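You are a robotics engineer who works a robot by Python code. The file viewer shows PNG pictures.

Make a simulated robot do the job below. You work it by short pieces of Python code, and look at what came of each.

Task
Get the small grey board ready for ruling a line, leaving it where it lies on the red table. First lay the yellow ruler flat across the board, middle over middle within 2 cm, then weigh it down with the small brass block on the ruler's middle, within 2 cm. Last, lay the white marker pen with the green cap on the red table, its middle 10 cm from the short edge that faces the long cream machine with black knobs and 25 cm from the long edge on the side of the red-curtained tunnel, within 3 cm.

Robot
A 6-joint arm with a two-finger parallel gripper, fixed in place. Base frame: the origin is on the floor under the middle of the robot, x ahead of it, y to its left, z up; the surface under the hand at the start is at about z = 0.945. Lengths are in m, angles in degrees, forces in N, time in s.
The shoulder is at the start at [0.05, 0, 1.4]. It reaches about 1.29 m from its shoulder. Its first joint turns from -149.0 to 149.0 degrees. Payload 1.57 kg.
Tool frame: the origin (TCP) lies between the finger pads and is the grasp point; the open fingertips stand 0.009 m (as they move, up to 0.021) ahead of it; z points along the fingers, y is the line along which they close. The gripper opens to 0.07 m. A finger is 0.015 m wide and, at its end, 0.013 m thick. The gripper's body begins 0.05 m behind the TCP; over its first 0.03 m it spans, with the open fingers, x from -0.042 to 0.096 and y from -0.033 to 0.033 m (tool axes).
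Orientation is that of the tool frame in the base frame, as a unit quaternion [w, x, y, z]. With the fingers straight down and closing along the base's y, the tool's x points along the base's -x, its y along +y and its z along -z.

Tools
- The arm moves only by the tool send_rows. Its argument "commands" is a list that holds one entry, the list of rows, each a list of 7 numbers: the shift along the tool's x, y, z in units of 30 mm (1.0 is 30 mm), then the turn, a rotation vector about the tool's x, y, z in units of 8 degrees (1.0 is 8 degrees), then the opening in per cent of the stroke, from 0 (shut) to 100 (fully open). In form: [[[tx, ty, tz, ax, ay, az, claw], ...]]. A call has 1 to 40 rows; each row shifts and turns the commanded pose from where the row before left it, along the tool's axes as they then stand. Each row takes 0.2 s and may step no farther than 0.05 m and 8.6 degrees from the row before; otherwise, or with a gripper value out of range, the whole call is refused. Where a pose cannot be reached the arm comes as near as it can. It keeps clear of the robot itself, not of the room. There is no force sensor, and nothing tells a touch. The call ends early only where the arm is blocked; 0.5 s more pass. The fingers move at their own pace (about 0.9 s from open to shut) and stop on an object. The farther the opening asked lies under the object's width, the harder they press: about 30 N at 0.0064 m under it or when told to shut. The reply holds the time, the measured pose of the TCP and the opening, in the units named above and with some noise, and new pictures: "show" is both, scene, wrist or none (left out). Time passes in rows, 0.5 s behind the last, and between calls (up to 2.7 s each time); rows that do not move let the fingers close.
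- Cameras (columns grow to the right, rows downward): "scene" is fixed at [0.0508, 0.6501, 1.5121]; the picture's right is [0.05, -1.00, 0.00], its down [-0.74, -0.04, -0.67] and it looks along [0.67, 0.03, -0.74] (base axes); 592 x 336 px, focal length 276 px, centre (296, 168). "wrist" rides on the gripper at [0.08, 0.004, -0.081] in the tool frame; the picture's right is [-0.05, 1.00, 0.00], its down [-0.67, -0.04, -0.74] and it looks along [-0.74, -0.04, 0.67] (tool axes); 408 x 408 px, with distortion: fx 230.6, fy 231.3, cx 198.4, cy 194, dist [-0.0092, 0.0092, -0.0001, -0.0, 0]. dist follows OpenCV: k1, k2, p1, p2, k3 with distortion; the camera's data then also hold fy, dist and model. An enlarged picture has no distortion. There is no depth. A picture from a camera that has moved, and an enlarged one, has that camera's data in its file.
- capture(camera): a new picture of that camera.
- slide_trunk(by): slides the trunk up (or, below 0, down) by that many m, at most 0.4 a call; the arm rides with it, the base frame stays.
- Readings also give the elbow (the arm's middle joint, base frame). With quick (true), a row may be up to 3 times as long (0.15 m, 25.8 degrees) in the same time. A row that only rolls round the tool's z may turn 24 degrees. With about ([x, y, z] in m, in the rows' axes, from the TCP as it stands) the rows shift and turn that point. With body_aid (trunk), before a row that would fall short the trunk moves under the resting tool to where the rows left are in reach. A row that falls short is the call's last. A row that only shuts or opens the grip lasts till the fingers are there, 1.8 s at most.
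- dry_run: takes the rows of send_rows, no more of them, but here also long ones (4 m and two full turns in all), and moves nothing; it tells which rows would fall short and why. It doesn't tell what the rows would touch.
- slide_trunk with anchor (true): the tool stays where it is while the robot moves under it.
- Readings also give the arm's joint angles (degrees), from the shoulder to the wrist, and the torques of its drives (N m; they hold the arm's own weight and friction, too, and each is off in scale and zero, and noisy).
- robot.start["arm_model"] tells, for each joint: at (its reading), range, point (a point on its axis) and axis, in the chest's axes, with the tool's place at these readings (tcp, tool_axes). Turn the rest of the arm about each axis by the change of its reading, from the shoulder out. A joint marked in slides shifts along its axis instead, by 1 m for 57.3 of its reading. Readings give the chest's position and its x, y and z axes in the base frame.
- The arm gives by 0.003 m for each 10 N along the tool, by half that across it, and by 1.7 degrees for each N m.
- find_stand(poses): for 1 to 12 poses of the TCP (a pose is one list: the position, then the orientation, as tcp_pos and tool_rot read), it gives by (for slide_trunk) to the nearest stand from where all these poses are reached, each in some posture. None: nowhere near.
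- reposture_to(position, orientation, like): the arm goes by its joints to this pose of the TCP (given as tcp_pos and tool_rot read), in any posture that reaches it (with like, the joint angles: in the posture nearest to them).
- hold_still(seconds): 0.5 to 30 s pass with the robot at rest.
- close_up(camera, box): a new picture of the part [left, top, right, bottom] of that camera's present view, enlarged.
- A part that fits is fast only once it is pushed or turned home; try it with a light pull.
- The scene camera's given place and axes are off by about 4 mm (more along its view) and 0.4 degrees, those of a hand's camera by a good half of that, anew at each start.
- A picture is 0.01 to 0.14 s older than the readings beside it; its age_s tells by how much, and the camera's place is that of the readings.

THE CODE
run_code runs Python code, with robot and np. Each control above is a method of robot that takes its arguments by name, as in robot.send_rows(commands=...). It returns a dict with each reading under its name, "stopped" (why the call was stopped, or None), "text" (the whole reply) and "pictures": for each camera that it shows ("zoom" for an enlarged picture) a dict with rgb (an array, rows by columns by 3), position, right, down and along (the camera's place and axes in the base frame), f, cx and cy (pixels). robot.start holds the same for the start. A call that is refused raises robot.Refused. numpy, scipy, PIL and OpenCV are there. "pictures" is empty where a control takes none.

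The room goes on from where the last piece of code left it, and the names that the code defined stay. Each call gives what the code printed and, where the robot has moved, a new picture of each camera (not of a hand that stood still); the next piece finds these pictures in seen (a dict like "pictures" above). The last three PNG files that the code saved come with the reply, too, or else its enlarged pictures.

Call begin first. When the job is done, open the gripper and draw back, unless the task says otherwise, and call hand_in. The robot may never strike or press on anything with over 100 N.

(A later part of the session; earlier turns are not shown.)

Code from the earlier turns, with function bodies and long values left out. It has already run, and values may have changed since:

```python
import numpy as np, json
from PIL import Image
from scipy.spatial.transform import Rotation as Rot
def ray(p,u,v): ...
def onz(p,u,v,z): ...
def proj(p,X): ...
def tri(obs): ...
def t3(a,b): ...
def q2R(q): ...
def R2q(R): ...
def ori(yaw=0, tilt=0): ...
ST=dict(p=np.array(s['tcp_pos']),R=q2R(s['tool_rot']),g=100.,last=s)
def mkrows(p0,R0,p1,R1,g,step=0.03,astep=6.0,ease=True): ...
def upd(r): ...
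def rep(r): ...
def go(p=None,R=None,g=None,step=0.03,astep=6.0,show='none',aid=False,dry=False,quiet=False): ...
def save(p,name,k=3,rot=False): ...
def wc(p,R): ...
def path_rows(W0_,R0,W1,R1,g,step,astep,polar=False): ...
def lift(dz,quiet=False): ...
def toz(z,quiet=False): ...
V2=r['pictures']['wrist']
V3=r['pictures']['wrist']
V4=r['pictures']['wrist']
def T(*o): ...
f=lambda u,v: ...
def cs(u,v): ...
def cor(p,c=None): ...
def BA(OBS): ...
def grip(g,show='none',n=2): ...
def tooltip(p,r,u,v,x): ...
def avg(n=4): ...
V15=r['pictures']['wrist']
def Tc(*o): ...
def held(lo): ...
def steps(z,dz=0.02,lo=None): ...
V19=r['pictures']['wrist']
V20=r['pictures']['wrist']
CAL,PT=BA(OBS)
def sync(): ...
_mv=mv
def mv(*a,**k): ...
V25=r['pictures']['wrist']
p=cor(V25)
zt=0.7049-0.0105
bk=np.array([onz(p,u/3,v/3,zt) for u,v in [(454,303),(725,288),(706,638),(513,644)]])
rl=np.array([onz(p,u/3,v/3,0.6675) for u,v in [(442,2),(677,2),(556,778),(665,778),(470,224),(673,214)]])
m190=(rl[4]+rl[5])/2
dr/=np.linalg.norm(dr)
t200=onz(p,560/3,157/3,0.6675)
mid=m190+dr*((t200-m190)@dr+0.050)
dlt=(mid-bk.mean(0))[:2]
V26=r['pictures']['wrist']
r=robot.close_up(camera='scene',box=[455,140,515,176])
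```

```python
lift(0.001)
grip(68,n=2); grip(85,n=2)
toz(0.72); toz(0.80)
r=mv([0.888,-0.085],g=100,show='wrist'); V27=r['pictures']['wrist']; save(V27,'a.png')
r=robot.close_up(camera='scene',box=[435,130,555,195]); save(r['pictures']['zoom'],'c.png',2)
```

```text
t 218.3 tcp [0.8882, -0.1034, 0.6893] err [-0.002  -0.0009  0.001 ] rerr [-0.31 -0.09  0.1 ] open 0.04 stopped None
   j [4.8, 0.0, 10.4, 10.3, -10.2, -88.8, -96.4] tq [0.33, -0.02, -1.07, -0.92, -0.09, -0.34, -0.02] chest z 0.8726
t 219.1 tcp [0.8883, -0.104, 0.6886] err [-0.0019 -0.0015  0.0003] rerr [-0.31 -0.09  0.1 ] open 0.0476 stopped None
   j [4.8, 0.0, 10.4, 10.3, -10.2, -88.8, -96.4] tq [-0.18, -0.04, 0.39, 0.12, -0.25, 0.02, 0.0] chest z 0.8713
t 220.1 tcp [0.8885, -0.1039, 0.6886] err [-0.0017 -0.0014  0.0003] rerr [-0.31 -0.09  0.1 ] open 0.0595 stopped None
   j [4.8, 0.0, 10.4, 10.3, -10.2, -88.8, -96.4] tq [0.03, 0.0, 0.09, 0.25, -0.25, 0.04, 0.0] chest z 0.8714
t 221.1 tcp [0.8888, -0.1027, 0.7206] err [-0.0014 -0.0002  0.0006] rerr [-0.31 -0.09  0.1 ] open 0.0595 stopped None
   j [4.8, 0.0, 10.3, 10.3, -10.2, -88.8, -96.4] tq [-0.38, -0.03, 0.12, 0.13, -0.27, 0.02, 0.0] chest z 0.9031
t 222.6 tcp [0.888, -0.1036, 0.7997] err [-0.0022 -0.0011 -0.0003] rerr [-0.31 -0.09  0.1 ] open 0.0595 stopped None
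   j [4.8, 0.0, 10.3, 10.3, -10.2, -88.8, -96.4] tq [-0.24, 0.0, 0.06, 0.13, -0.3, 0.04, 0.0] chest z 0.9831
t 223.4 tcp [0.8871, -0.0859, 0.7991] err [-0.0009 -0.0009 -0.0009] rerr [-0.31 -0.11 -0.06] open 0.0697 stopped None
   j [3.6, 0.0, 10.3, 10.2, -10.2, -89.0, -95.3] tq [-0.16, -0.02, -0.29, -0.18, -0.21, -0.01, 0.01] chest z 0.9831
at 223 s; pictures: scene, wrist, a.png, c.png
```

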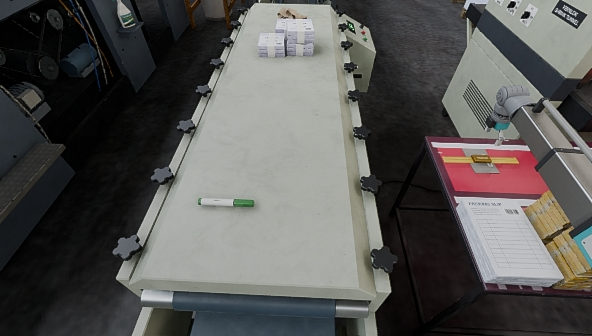

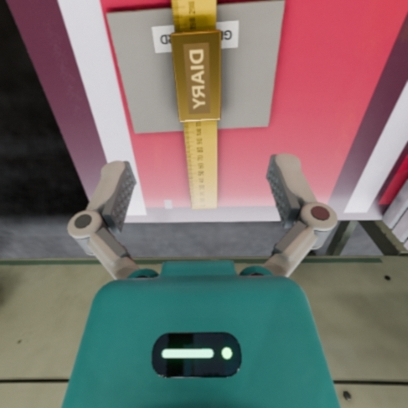

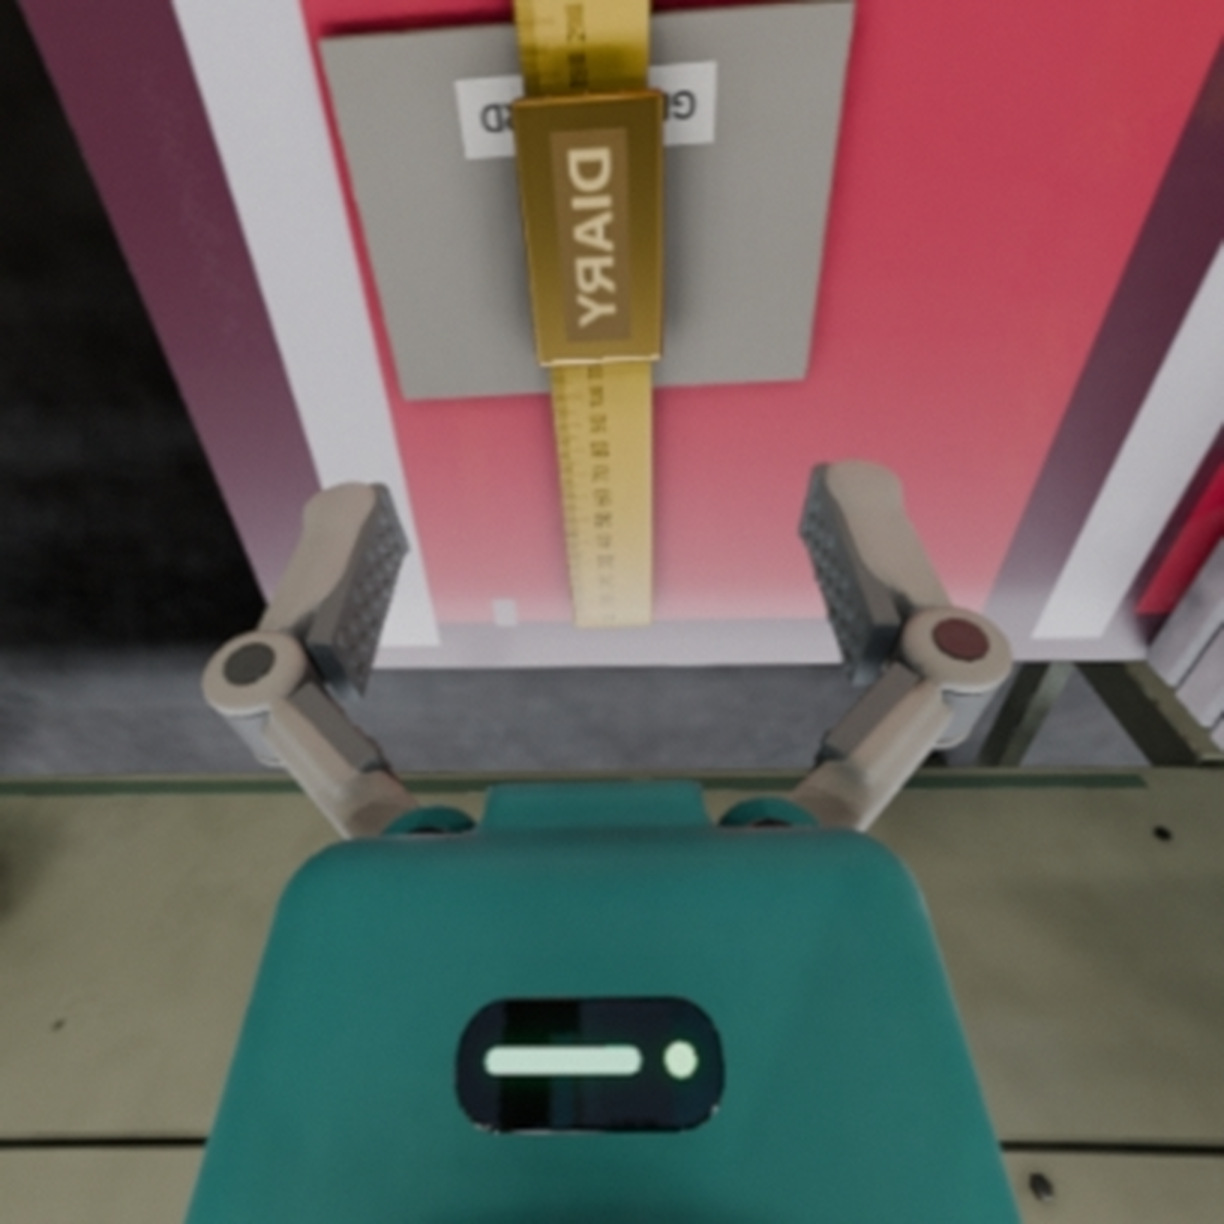

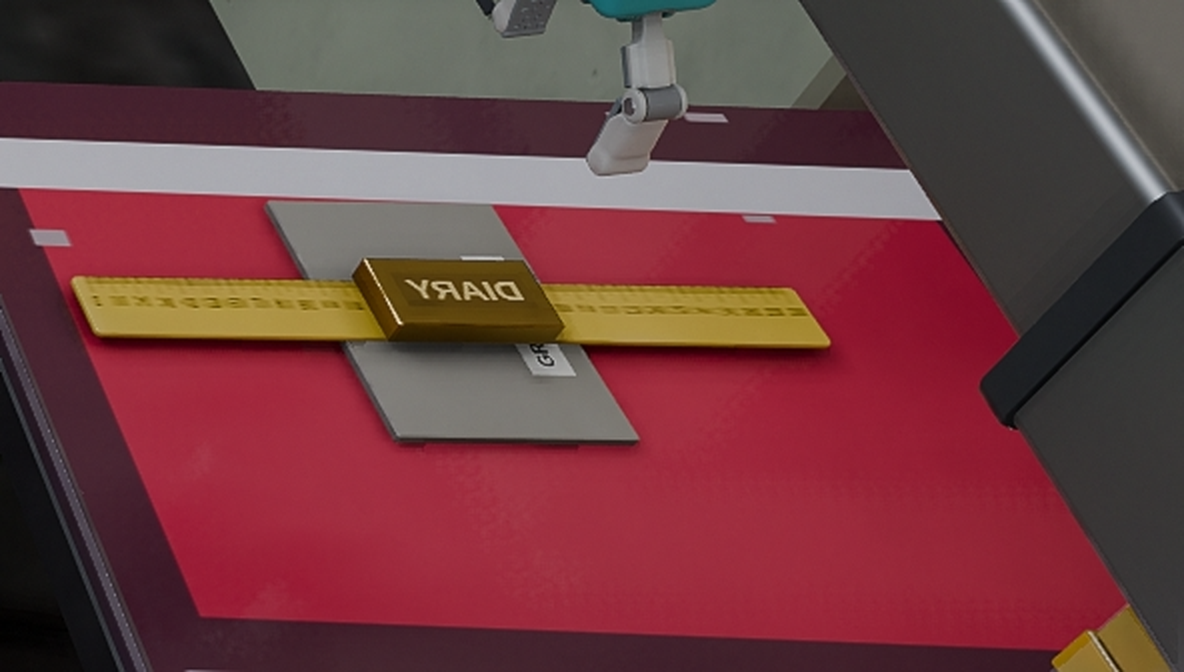

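```python
tz=0.661
far=[onz(cor(p),u/3,v/3,tz) for p,u,v in [(V19,322,560),(V19,135,2),(V20,255,758),(V20,2,275),(V27,20,2),(V27,262,590),(V4,656,540),(V4,2,566),(V4,420,549),(V3,150,700),(V3,800,680),(V15,838,2),(V15,765,500)]]
sh=[onz(cor(p),u/3,v/3,tz) for p,u,v in [(V19,322,560),(V19,1040,546),(V20,255,758),(V20,1200,746),(V27,400,668),(V27,1140,660),(V4,649,100),(V4,656,540),(V2,654,340),(V2,657,684)]]
print(np.array(far)[:,:2]); print(np.array(sh)[:,:2])
toz(1.08)
mv([0.70,0.40],ori(45,10),step=0.03,polar=True)
r=mv([0.40,0.78],ori(0,12),step=0.03,polar=True,show='wrist'); V28=r['pictures']['wrist']; save(V28,'a.png')
r=mv([0.43,0.86],ori(90,12),step=0.03,astep=7,show='wrist'); V29=r['pictures']['wrist']; save(V29,'b.png')
```

```text
[[ 1.0356  0.0824]
 [ 1.0358 -0.1416]
 [ 1.0366  0.0812]
 [ 1.0368 -0.1104]
 [ 1.0352 -0.1618]
 [ 1.035   0.033 ]
 [ 1.0358  0.0862]
 [ 1.0396 -0.6318]
 [ 1.0367 -0.1647]
 [ 1.0435 -0.7749]
 [ 1.0384  0.0015]
 [ 1.0352  0.0442]
 [ 1.0402 -0.3593]]
[[1.0356 0.0824]
 [0.665  0.0809]
 [1.0366 0.0812]
 [0.6483 0.078 ]
 [0.984  0.0808]
 [0.64   0.0793]
 [0.6527 0.0849]
 [1.0358 0.0862]
 [0.6571 0.0863]
 [1.0361 0.0859]]
t 227.0 tcp [0.8871, -0.0854, 1.0807] err [-0.0009 -0.0004  0.0007] rerr [-0.3   0.08  0.16] open 0.0697 stopped None
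   j [3.6, 0.0, 10.3, 10.2, -10.2, -89.0, -95.3] tq [-0.2, 0.02, -0.01, 0.2, -0.31, 0.02, 0.0] chest z 1.2629
t 231.4 tcp [0.6972, 0.3974, 1.0807] err [-0.0028 -0.0026  0.0007] rerr [-0.07  0.28 -0.02] open 0.0697 stopped None
   j [-32.1, 0.0, 9.0, 8.9, -2.3, -99.9, -13.1] tq [0.44, 0.0, -0.15, -0.08, 0.04, -0.27, -0.05] chest z 1.2627
t 234.0 tcp [0.556, 0.6233, 1.0804] err [ 0.156  -0.1567 -0.0008] rerr [-0.02 -1.13 20.75] open 0.0697 stopped None
   j [-49.7, 0.0, 10.1, 10.1, 5.3, -99.5, 29.4] tq [0.18, -0.02, -0.18, -0.14, 0.24, -0.16, -0.04] chest z 1.2627
clock: 234.0
tcp_pos: [0.556, 0.6233, 1.0804]
tool_rot: [-0.093, -0.179, 0.979, -0.019]
opening: 0.0697
joint angles: [-49.7, 0.0, 10.1, 10.1, 5.3, -99.5, 29.4]
joint torques: [0.18, -0.02, -0.18, -0.14, 0.24, -0.16, -0.04]
elbow: [0.524, 0.5607, 1.2642]
out of reach, approached as far as the arm can: row 11 (row 11: the arm can't take that pose from this posture; short by 0.02 m and 2.0 degrees)
joints allow a turn about the tool's z of: [140.0, -200.0]
trunk travel left (down, up): [-0.758, 0.212]
chest position: [0.0, 0.0005, 1.2627]
chest axes: [[1.0, 0.0, -0.0002], [0.0, 1.0, 0.0001], [0.0002, -0.0001, 1.0]]
Traceback (most recent call last):
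  File "code41", line 8, in <module>
    r=mv([0.40,0.78],ori(0,12),step=0.03,polar=True,show='wrist'); V28=r['pictures']['wrist']; save(V28,'a.png')
  File "code33", line 9, in mv
    print(r['text']); sync(); raise RuntimeError('move fell short')
                              ^^^^^^^^^^^^^^^^^^^^^^^^^^^^^^^^^^^^^
RuntimeError: move fell short
at 234 s; pictures: scene, wrist
```

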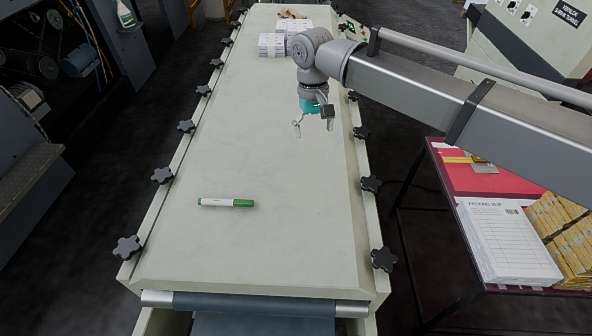

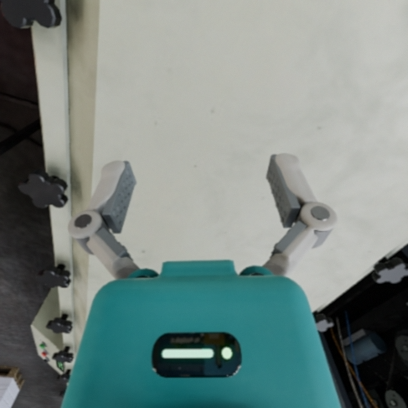

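```python
def mvs(xy,R=None,g=None,step=0.02,seg=0.16,show='none',lo=None,astep=6):
    R=ST['R'] if R is None else R; xy=np.array(xy,float)
    for it in range(14):
        p0=ST['p'][:2].copy(); R0=ST['R']; d=np.linalg.norm(xy-p0); n=max(1,int(np.ceil(d/seg)))
        Ri=R0*Rot.from_rotvec((R0.inv()*R).as_rotvec()/n)
        r=_mv(p0+(xy-p0)/n,Ri,g=g,step=step,astep=astep,show=show if n==1 else 'none',quiet=n>1)
        if r['stopped']: raise RuntimeError(r['text'])
        if lo: held(lo)
        if np.linalg.norm(np.array(r['tcp_pos'])-ST['p'])>0.008:
            print('short:',[l for l in r['text'].split('\n') if 'reach' in l]); sync(); continue
        if n==1: return r
    raise RuntimeError('not reached')
r=mvs([0.40,0.78],ori(0,12),step=0.025,show='wrist'); V28=r['pictures']['wrist']; save(V28,'a.png')
r=mvs([0.43,0.86],ori(90,12),step=0.025,astep=7,show='wrist'); V29=r['pictures']['wrist']; save(V29,'b.png')
```

```text
t 237.6 tcp [0.4097, 0.7715, 1.0812] err [ 0.0097 -0.0085  0.0001] rerr [0.05 0.29 0.46] open 0.0697 stopped None
   j [-62.7, 0.0, 11.2, 11.1, 10.9, -95.6, 62.9] tq [-0.09, -0.01, 0.3, 0.49, 0.36, -0.1, 0.02] chest z 1.2626
short: ["out of reach, approached as far as the arm can: row 7 (row 7: the arm can't take that pose from this posture; short by 0.009 m and 1.0 degrees)"]
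t 238.4 tcp [0.3986, 0.781, 1.0812] err [-0.0014  0.001   0.0002] rerr [-0.01  0.29 -0.11] open 0.0697 stopped None
   j [-63.6, 0.0, 11.2, 11.2, 11.0, -95.4, 64.2] tq [-0.26, -0.02, -0.42, -0.3, 0.32, -0.11, 0.03] chest z 1.2625
t 242.0 tcp [0.4278, 0.862, 1.0818] err [-0.0022  0.002   0.0008] rerr [ 0.15  0.14 -0.26] open 0.0697 stopped None
   j [-67.2, 0.0, 14.2, 14.2, -4.5, -101.0, -23.1] tq [0.05, -0.02, -0.28, -0.24, -0.11, -0.24, 0.05] chest z 1.2625
at 242 s; pictures: scene, wrist, a.png, b.png
```

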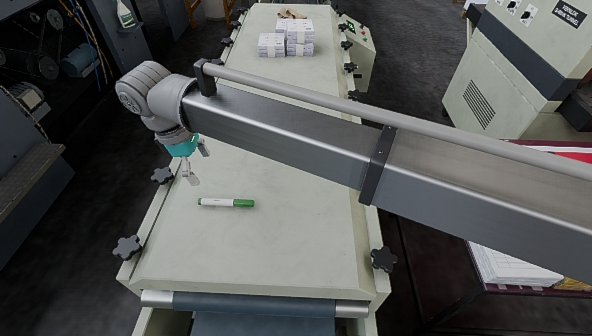

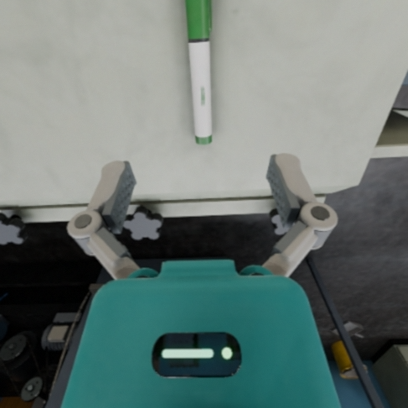

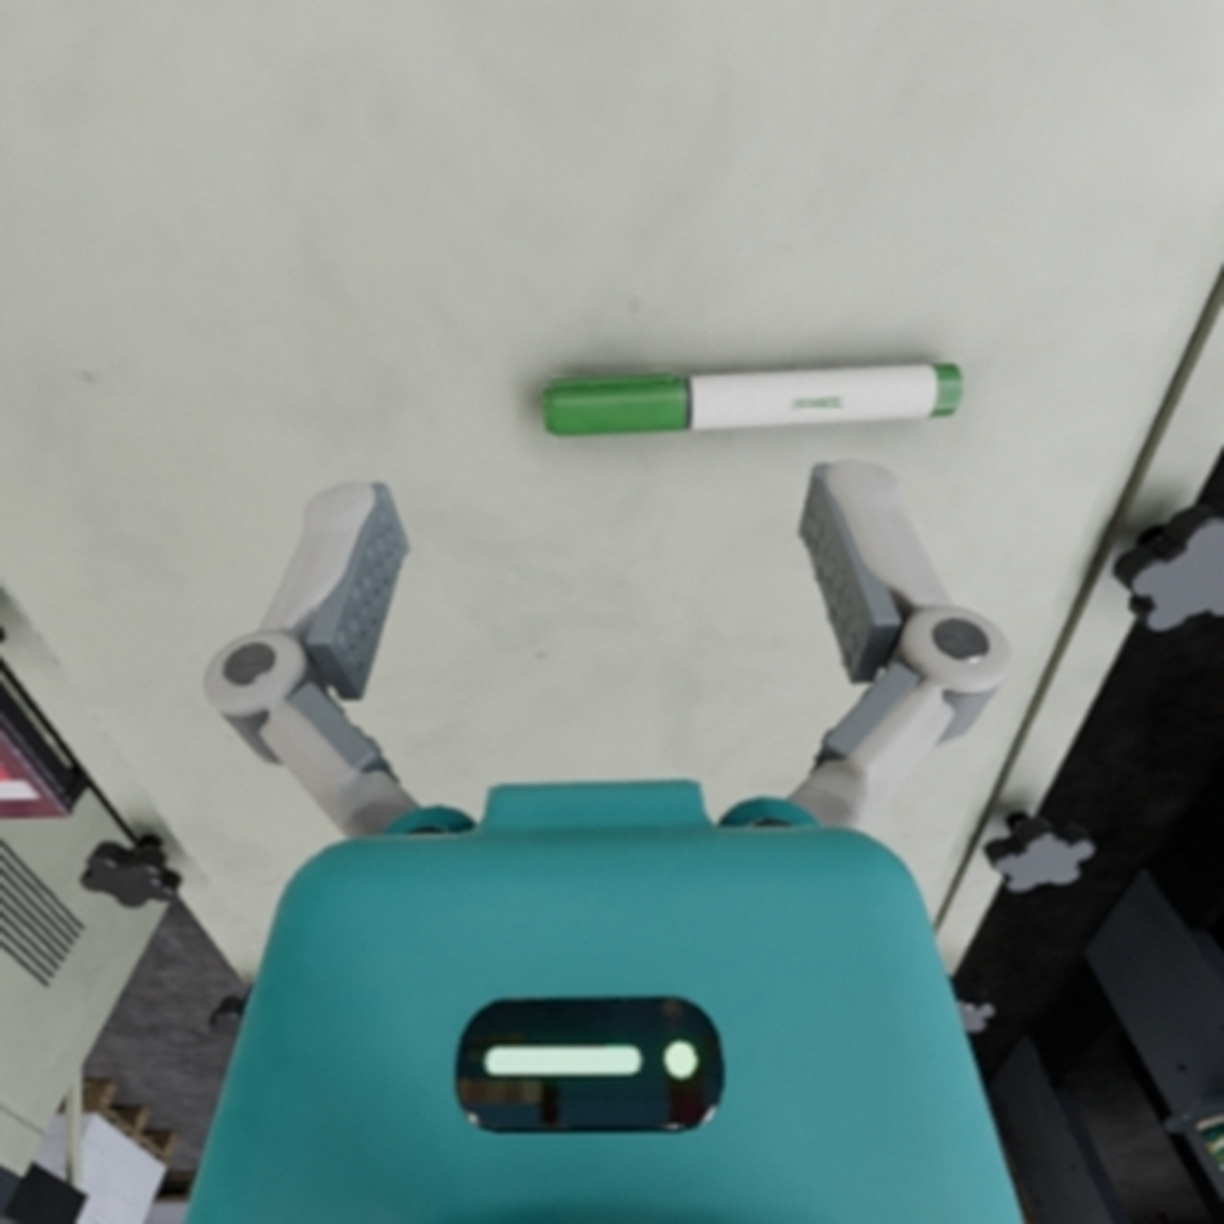

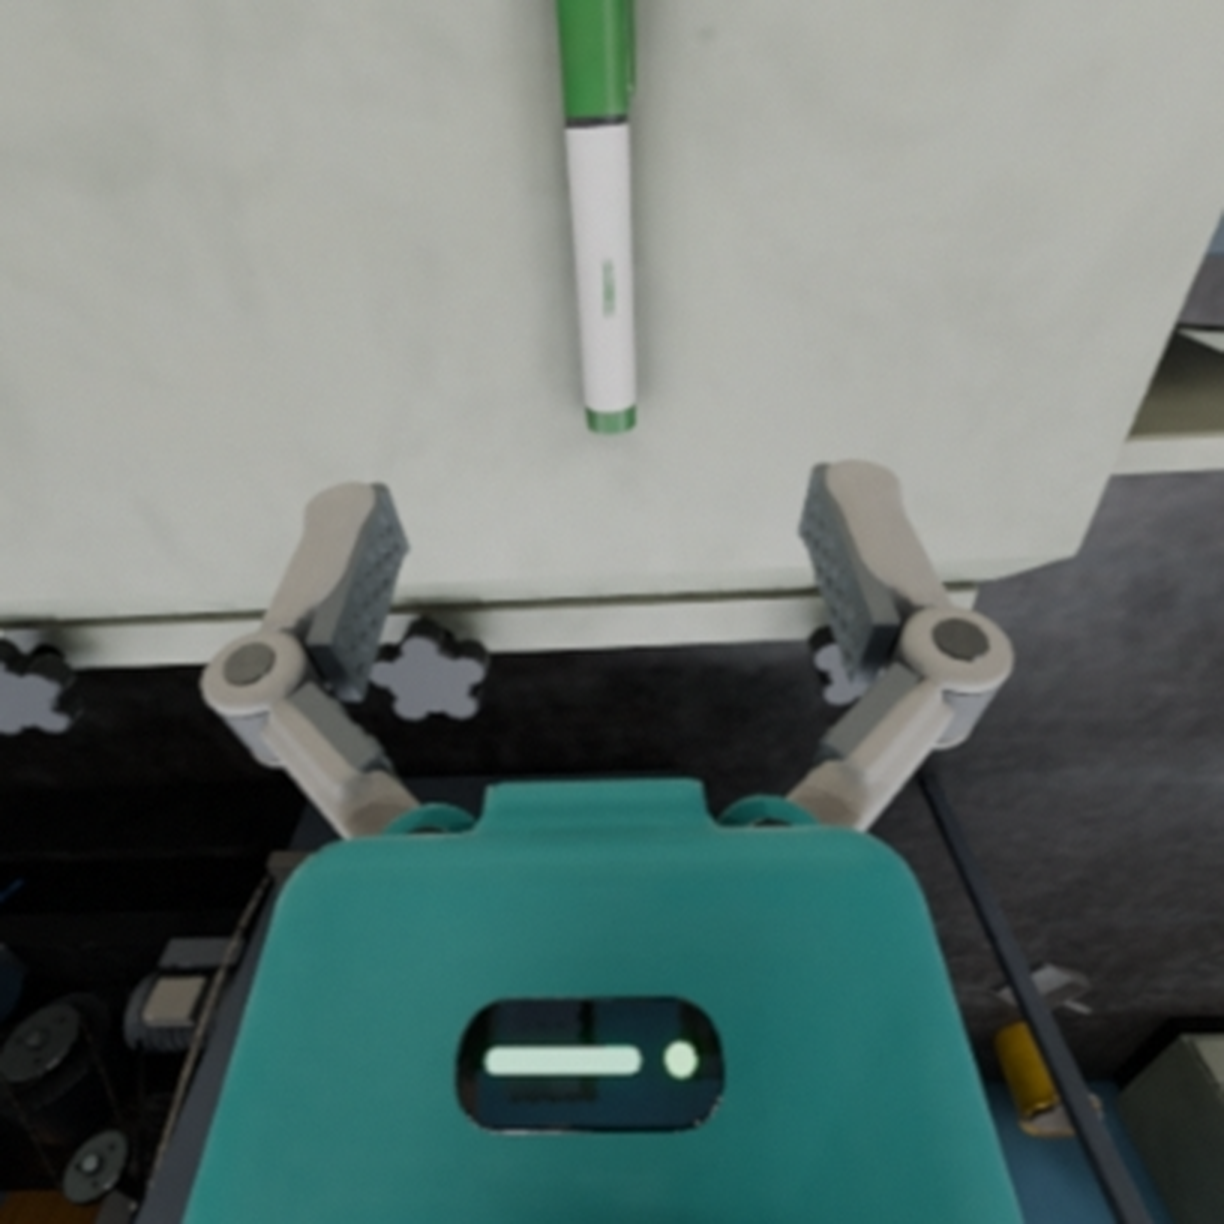

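```python
print(Tc((V28,817,402),(V29,608,288)),Tc((V28,634,305),(V29,707,34)))
a=onz(cor(V28),544/3,407/3,0.9535); b=onz(cor(V28),961/3,389/3,0.9535); print(a,b,(a+b)/2,np.linalg.norm(a-b))
print([onz(cor(V29),u/3,v/3,0.9535) for u,v in [(597,2),(598,126),(611,422),(566,128),(629,125)]])
pc=((a+b)/2)[:2]; pyaw=np.degrees(np.arctan2(-(b-a)[0],(b-a)[1])); print(pc,pyaw)
mvs(pc+[0.001,-0.001],ori(90+pyaw,0),g=55)
sync(); print(ST['p'])
toz(0.99)
r=robot.capture(camera='wrist'); V30=r['pictures']['wrist']; save(V30,'a.png')
r=robot.close_up(camera='scene',box=[185,175,270,225]); save(r['pictures']['zoom'],'c.png',2)
```

```text
(array([0.4245, 0.8495, 0.9637]), [0.0007, 0.0007]) (array([0.396 , 0.7921, 0.947 ]), [0.0005, 0.0005])
[0.4259 0.7612 0.9535] [0.4264 0.9002 0.9535] [0.4261 0.8307 0.9535] 0.13902133549774548
[array([0.4244, 0.7841, 0.9535]), array([0.4255, 0.8097, 0.9535]), array([0.4257, 0.8946, 0.9535]), array([0.4342, 0.8097, 0.9535]), array([0.4171, 0.81  , 0.9535])]
[0.4261 0.8307] -0.21942326398427717
t 243.9 tcp [0.426, 0.8294, 1.0765] err [-0.0011 -0.0003 -0.0004] rerr [ 0.16 -0.16  0.06] open 0.0389 stopped None
   j [-65.7, 0.0, 12.3, 12.3, -0.1, -89.8, -24.2] tq [-0.49, 0.0, 0.06, 0.52, -0.01, 0.06, 0.01] chest z 1.2624
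[0.426  0.8294 1.0765]
t 245.4 tcp [0.4261, 0.8296, 0.9903] err [0.0001 0.0002 0.0003] rerr [0. 0. 0.] open 0.0389 stopped None
   j [-65.7, 0.0, 12.4, 12.3, -0.1, -89.8, -24.2] tq [-0.12, -0.03, 0.07, 0.09, -0.01, 0.01, 0.0] chest z 1.1767
at 245 s; pictures: scene, wrist, a.png, c.png
```

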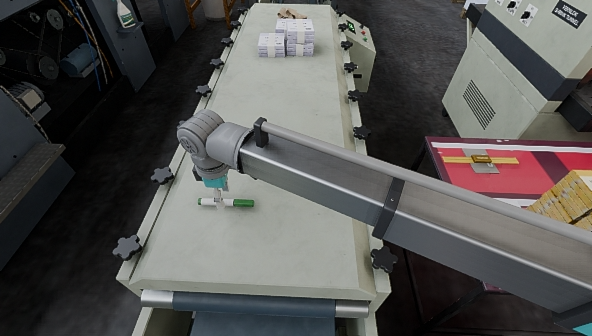

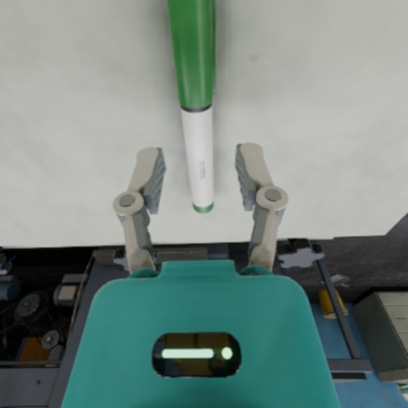

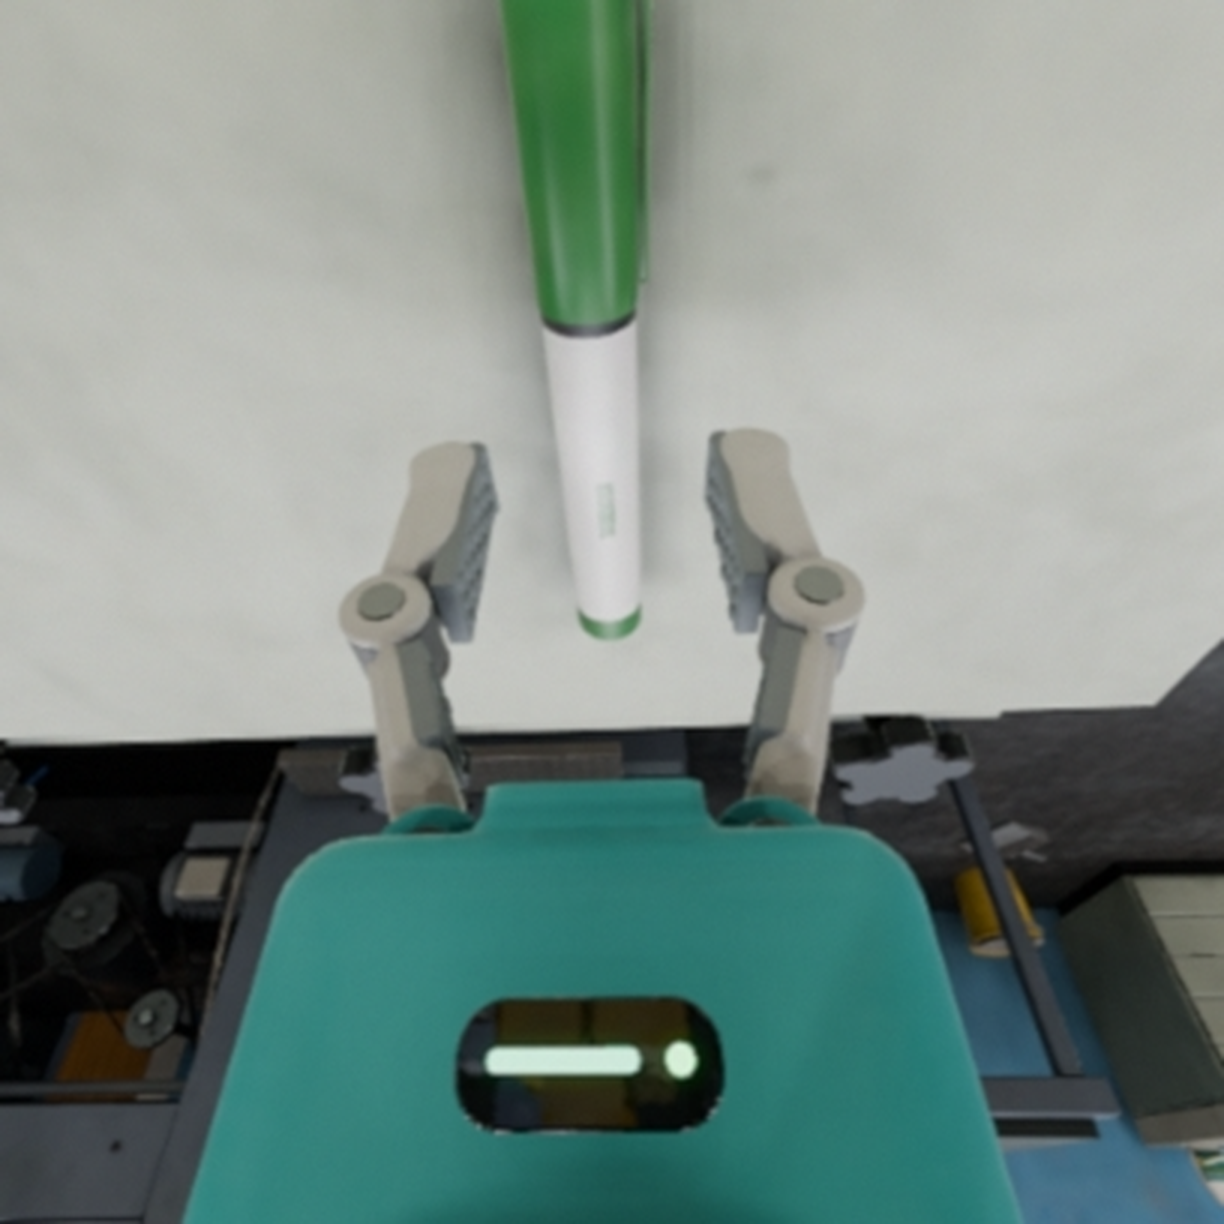

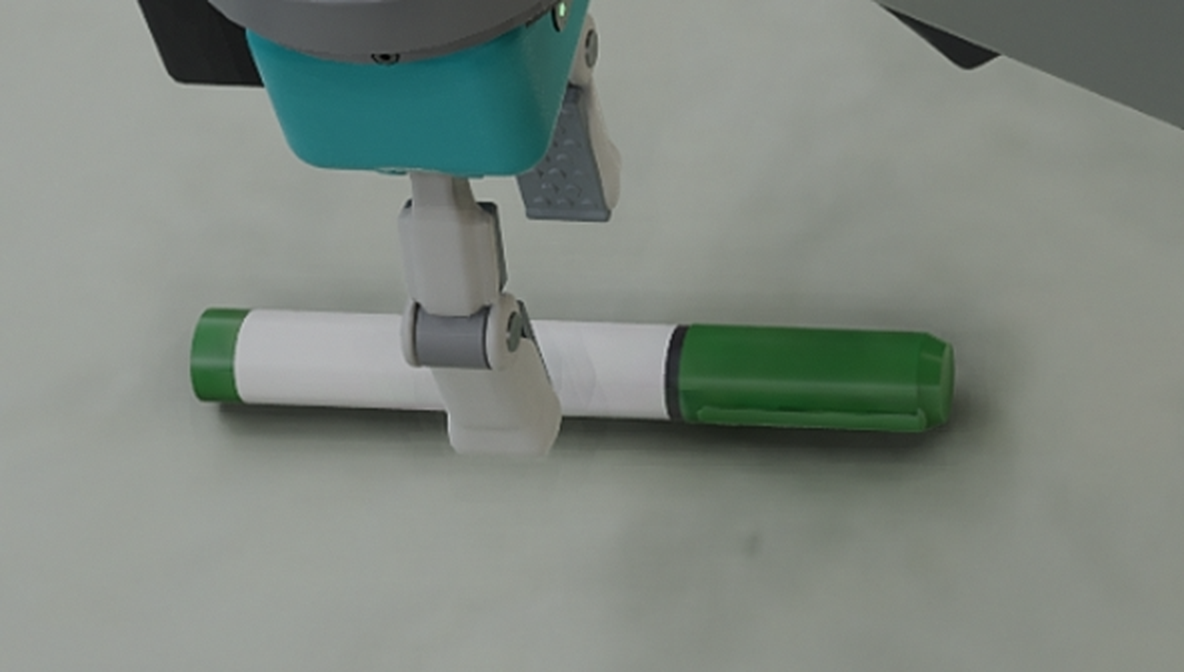

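```python
r=toz(0.968); gz_chest=r['chest position'][2]
r=grip(12,'wrist',n=4); A=r['pictures']['wrist']; g_tcp=np.array(r['tcp_pos'])
box=[185,178,270,226]
Z0=robot.close_up(camera='scene',box=box)['pictures']['zoom']
toz(0.976)
rep(upd(robot.hold_still(seconds=5)))
Z2=robot.close_up(camera='scene',box=box)['pictures']['zoom']
C=robot.capture(camera='wrist')['pictures']['wrist']
Image.fromarray(np.vstack([z['rgb'] for z in (Z0,Z2)])).save('a.png')
Image.fromarray(np.hstack([z['rgb'][:280,120:290] for z in (A,C)])).resize((340*3,840),Image.LANCZOS).save('b.png')
```

```text
t 246.4 tcp [0.4249, 0.8289, 0.967] err [-0.0011 -0.0005 -0.001 ] rerr [0. 0. 0.] open 0.0389 stopped None
   j [-65.7, 0.0, 12.3, 12.3, -0.1, -89.8, -24.2] tq [0.29, -0.04, -0.03, -0.05, -0.01, 0.0, 0.0] chest z 1.1541
t 247.9 tcp [0.425, 0.8291, 0.967] err [-0.001  -0.0003 -0.001 ] rerr [0. 0. 0.] open 0.0171 stopped None
   j [-65.7, 0.0, 12.3, 12.3, -0.1, -89.8, -24.2] tq [0.02, -0.04, -0.42, 0.19, 0.0, -0.02, 0.0] chest z 1.1542
t 248.6 tcp [0.4257, 0.8296, 0.978] err [-0.0003  0.0002  0.002 ] rerr [0. 0. 0.] open 0.0171 stopped None
   j [-65.7, 0.0, 12.3, 12.3, -0.1, -89.8, -24.2] tq [0.0, -0.04, 0.24, 0.21, 0.0, 0.0, 0.01] chest z 1.1634
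t 253.6 tcp [0.4257, 0.8297, 0.9777] err [-0.0003  0.0003  0.0017] rerr [0. 0. 0.] open 0.0162 stopped None
   j [-65.7, 0.0, 12.3, 12.3, -0.1, -89.8, -24.2] tq [0.05, -0.01, 0.2, 0.1, 0.0, -0.02, -0.01] chest z 1.1631
at 254 s; pictures: scene, wrist, a.png, b.png
```

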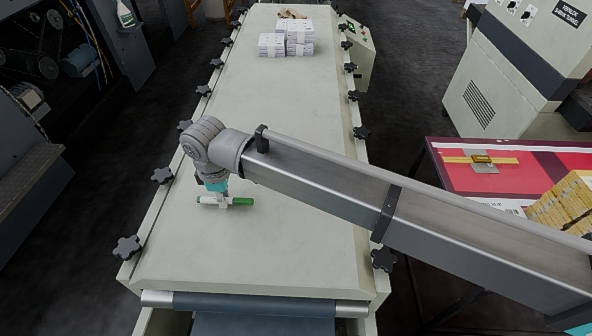

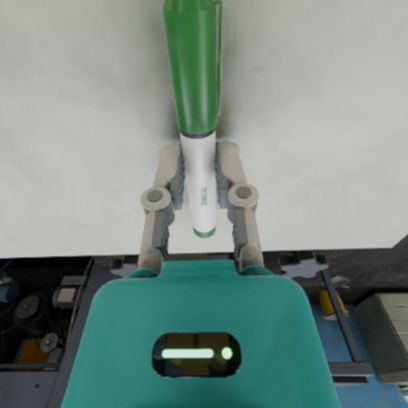

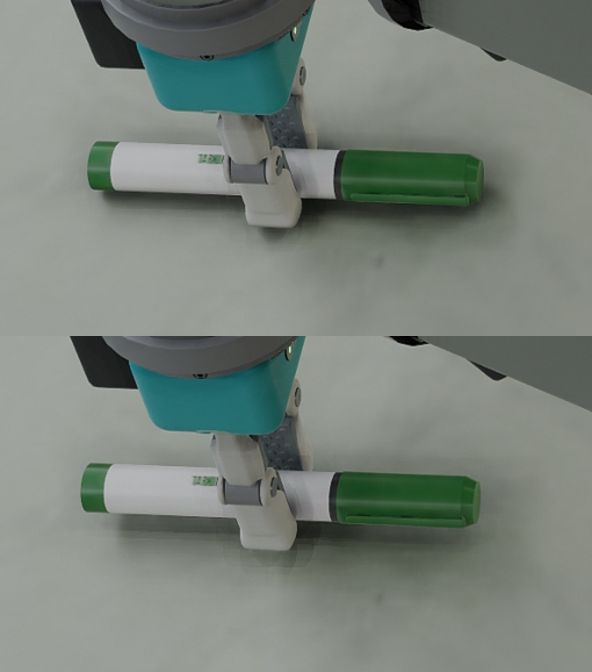

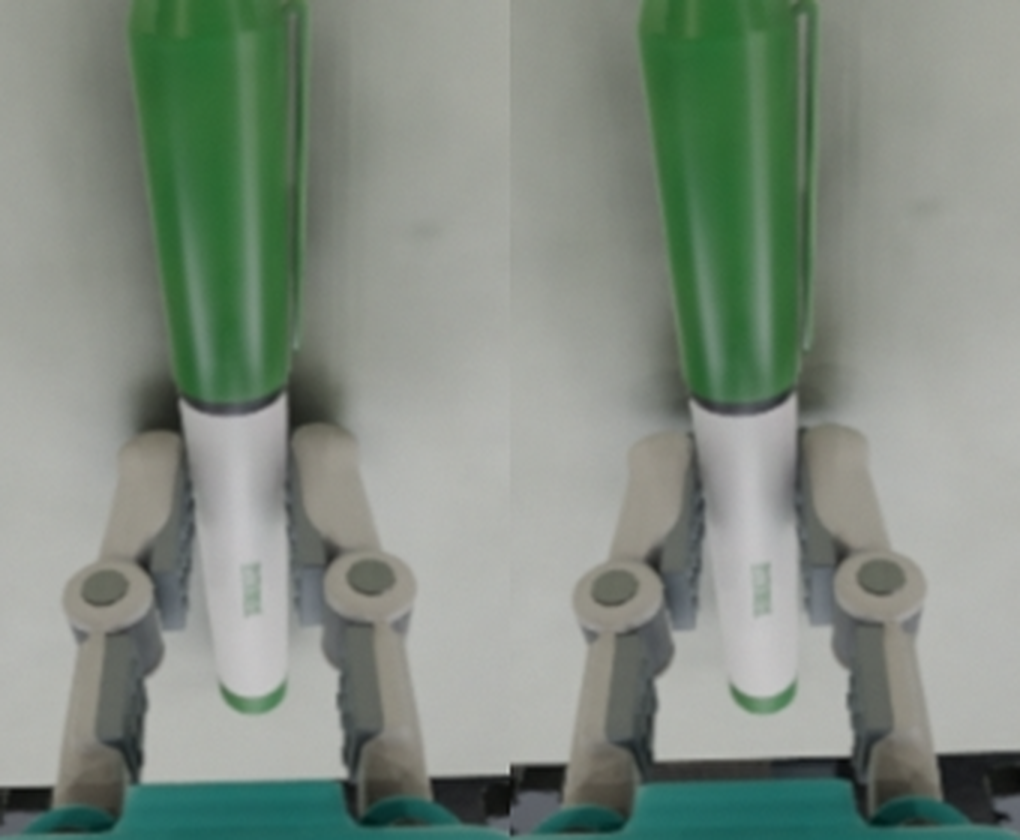

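```python
steps(1.03,0.02,0.014)
r=mvs([0.62,0.62],ori(90,0),step=0.018,lo=0.014)
r=mvs([0.786,-0.0175],ori(90,0),step=0.018,lo=0.014)
sync()
steps(0.70,0.04,0.014)
r=robot.capture(camera='wrist'); V31=r['pictures']['wrist']; save(V31,'a.png')
r=robot.close_up(camera='scene',box=[420,130,540,200]); save(r['pictures']['zoom'],'c.png',2)
```

```text
t 256.3 tcp [0.4253, 0.829, 1.0309] err [-0.0007 -0.0004  0.0009] rerr [0. 0. 0.] open 0.0162 stopped None
   j [-65.7, 0.0, 12.3, 12.3, -0.1, -89.8, -24.2] tq [0.24, -0.02, 0.14, 0.13, 0.01, -0.04, -0.01] chest z 1.2173
t 261.2 tcp [0.6193, 0.6207, 1.0315] err [-0.0007  0.0007  0.0015] rerr [ 0.08 -0.24 -0.16] open 0.0162 stopped None
   j [-47.5, 0.0, 10.4, 10.3, -0.1, -89.8, -42.4] tq [-0.45, -0.03, 0.32, 0.27, -0.07, -0.01, 0.02] chest z 1.2171
t 272.5 tcp [0.763, 0.0641, 1.0301] err [-0.023   0.0816  0.0001] rerr [ 0.16  0.32 -0.16] open 0.0162 stopped None
   j [-5.1, 0.0, 6.8, 6.8, 0.1, -90.3, -84.8] tq [-0.13, -0.05, -0.15, -0.12, -0.12, 0.06, 0.04] chest z 1.2171
short: ["out of reach, approached as far as the arm can: row 5 (row 5: the arm can't take that pose from this posture; short by 0.016 m and 0.0 degrees)"]
t 274.5 tcp [0.7858, -0.0169, 1.0308] err [-0.0002  0.0006  0.0007] rerr [-0.16 -0.16 -0.16] open 0.0162 stopped None
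   j [1.2, 0.0, 7.3, 7.3, -0.3, -89.8, -91.1] tq [-0.39, -0.03, -0.2, 0.19, -0.06, 0.01, 0.01] chest z 1.2171
t 283.4 tcp [0.787, -0.0167, 0.6993] err [ 0.0012  0.0002 -0.0007] rerr [0. 0. 0.] open 0.0162 stopped None
   j [1.2, 0.0, 7.4, 7.3, -0.3, -89.8, -91.1] tq [-0.4, -0.01, 0.07, 0.15, -0.04, -0.04, 0.01] chest z 0.8835
at 283 s; pictures: scene, wrist, a.png, c.png
```

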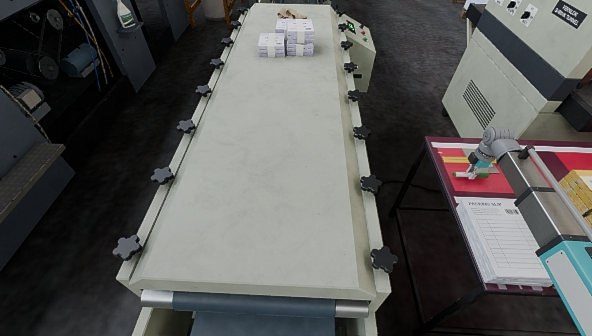

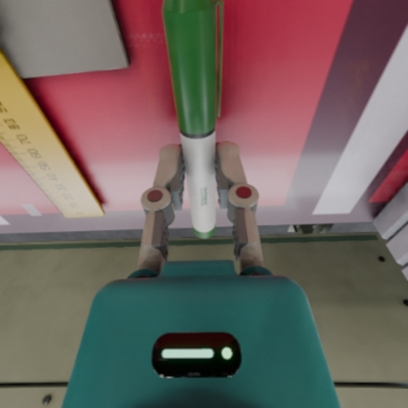

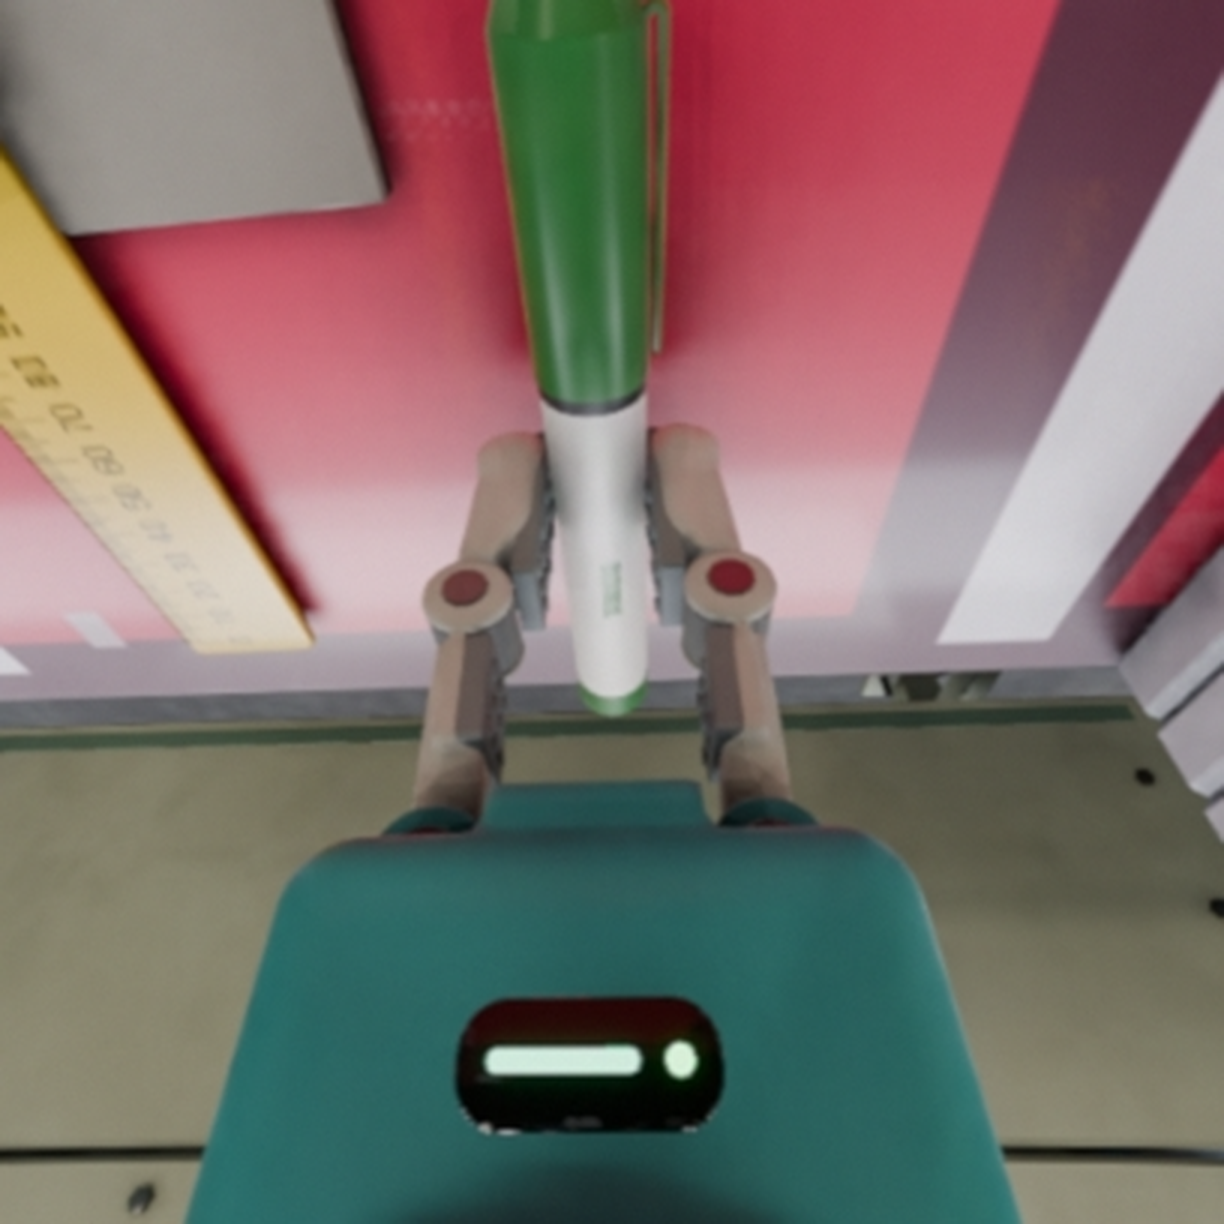

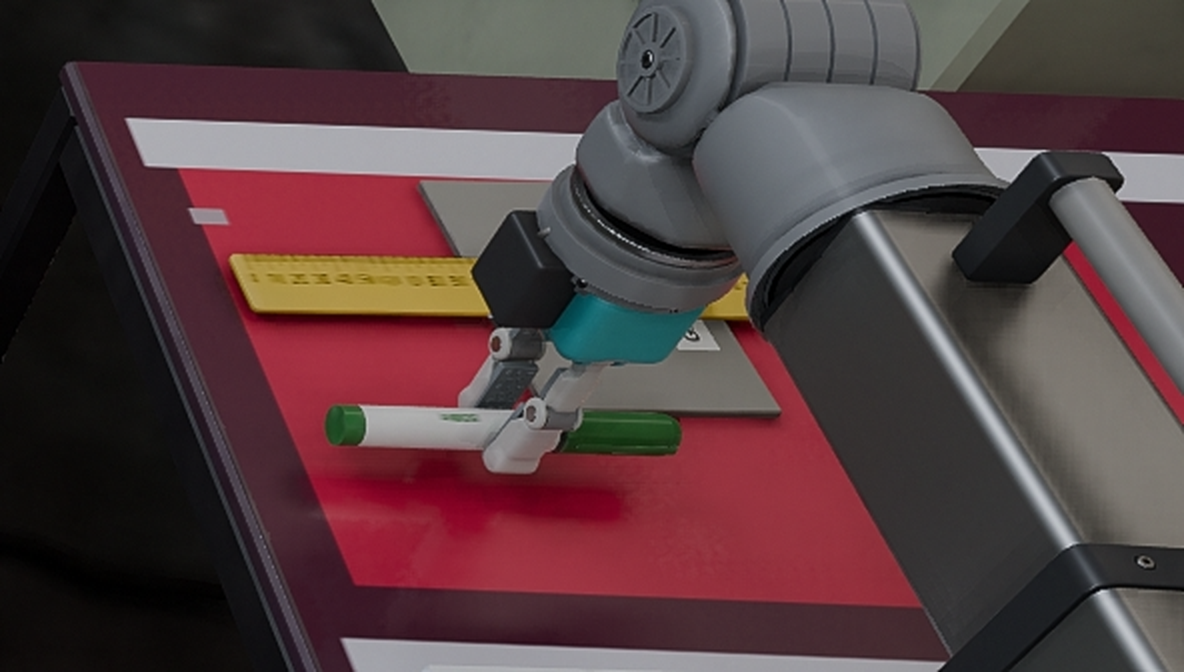

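```python
print(onz(cor(V31),385/3,203/3,0.6642),PT['b1'])
r=lift(0.8735-0.8855+0.001)
for i in range(6):
    tq=r['joint torques']
    if abs(tq[5])>0.2 or abs(tq[2])>1.2 or r['chest position'][2]<0.8702: break
    r=lift(-0.001)
r=robot.capture(camera='wrist'); V32=r['pictures']['wrist']; save(V32,'a.png',2)
r=robot.close_up(camera='scene',box=[445,155,505,191]); save(r['pictures']['zoom'],'c.png',2)
```

```text
[ 0.8174 -0.059   0.6642] [ 0.8161 -0.0587  0.6635]
t 284.2 tcp [0.7866, -0.0172, 0.6874] err [ 0.0008 -0.0003 -0.0016] rerr [0. 0. 0.] open 0.0162 stopped None
   j [1.2, 0.0, 7.3, 7.3, -0.3, -89.8, -91.1] tq [-0.37, -0.03, -0.15, -0.17, -0.06, 0.05, 0.02] chest z 0.8741
t 284.9 tcp [0.7861, -0.0166, 0.6862] err [ 0.0003  0.0003 -0.0018] rerr [0. 0. 0.] open 0.0162 stopped None
   j [1.2, 0.0, 7.3, 7.3, -0.3, -89.8, -91.1] tq [-0.01, -0.06, 0.13, -0.18, -0.02, 0.01, 0.0] chest z 0.8736
t 285.4 tcp [0.7861, -0.0166, 0.6862] err [ 0.0003  0.0003 -0.0008] rerr [0. 0. 0.] open 0.0162 stopped None
   j [1.2, 0.0, 7.3, 7.3, -0.3, -89.8, -91.1] tq [0.07, -0.03, 0.01, -0.04, -0.02, 0.0, 0.01] chest z 0.8736
t 285.9 tcp [0.7865, -0.017, 0.6847] err [ 0.0007 -0.0001 -0.0013] rerr [0. 0. 0.] open 0.0162 stopped None
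   j [1.2, 0.0, 7.3, 7.3, -0.3, -89.8, -91.1] tq [-0.07, -0.03, 0.09, 0.15, -0.04, -0.01, 0.0] chest z 0.8722
t 286.4 tcp [0.7867, -0.0157, 0.6832] err [ 0.0009  0.0012 -0.0018] rerr [0. 0. 0.] open 0.0162 stopped None
   j [1.2, 0.0, 7.3, 7.3, -0.3, -89.8, -91.1] tq [-0.07, -0.05, 0.07, 0.15, -0.05, -0.01, 0.0] chest z 0.8699
at 286 s; pictures: scene, wrist, a.png, c.png
```

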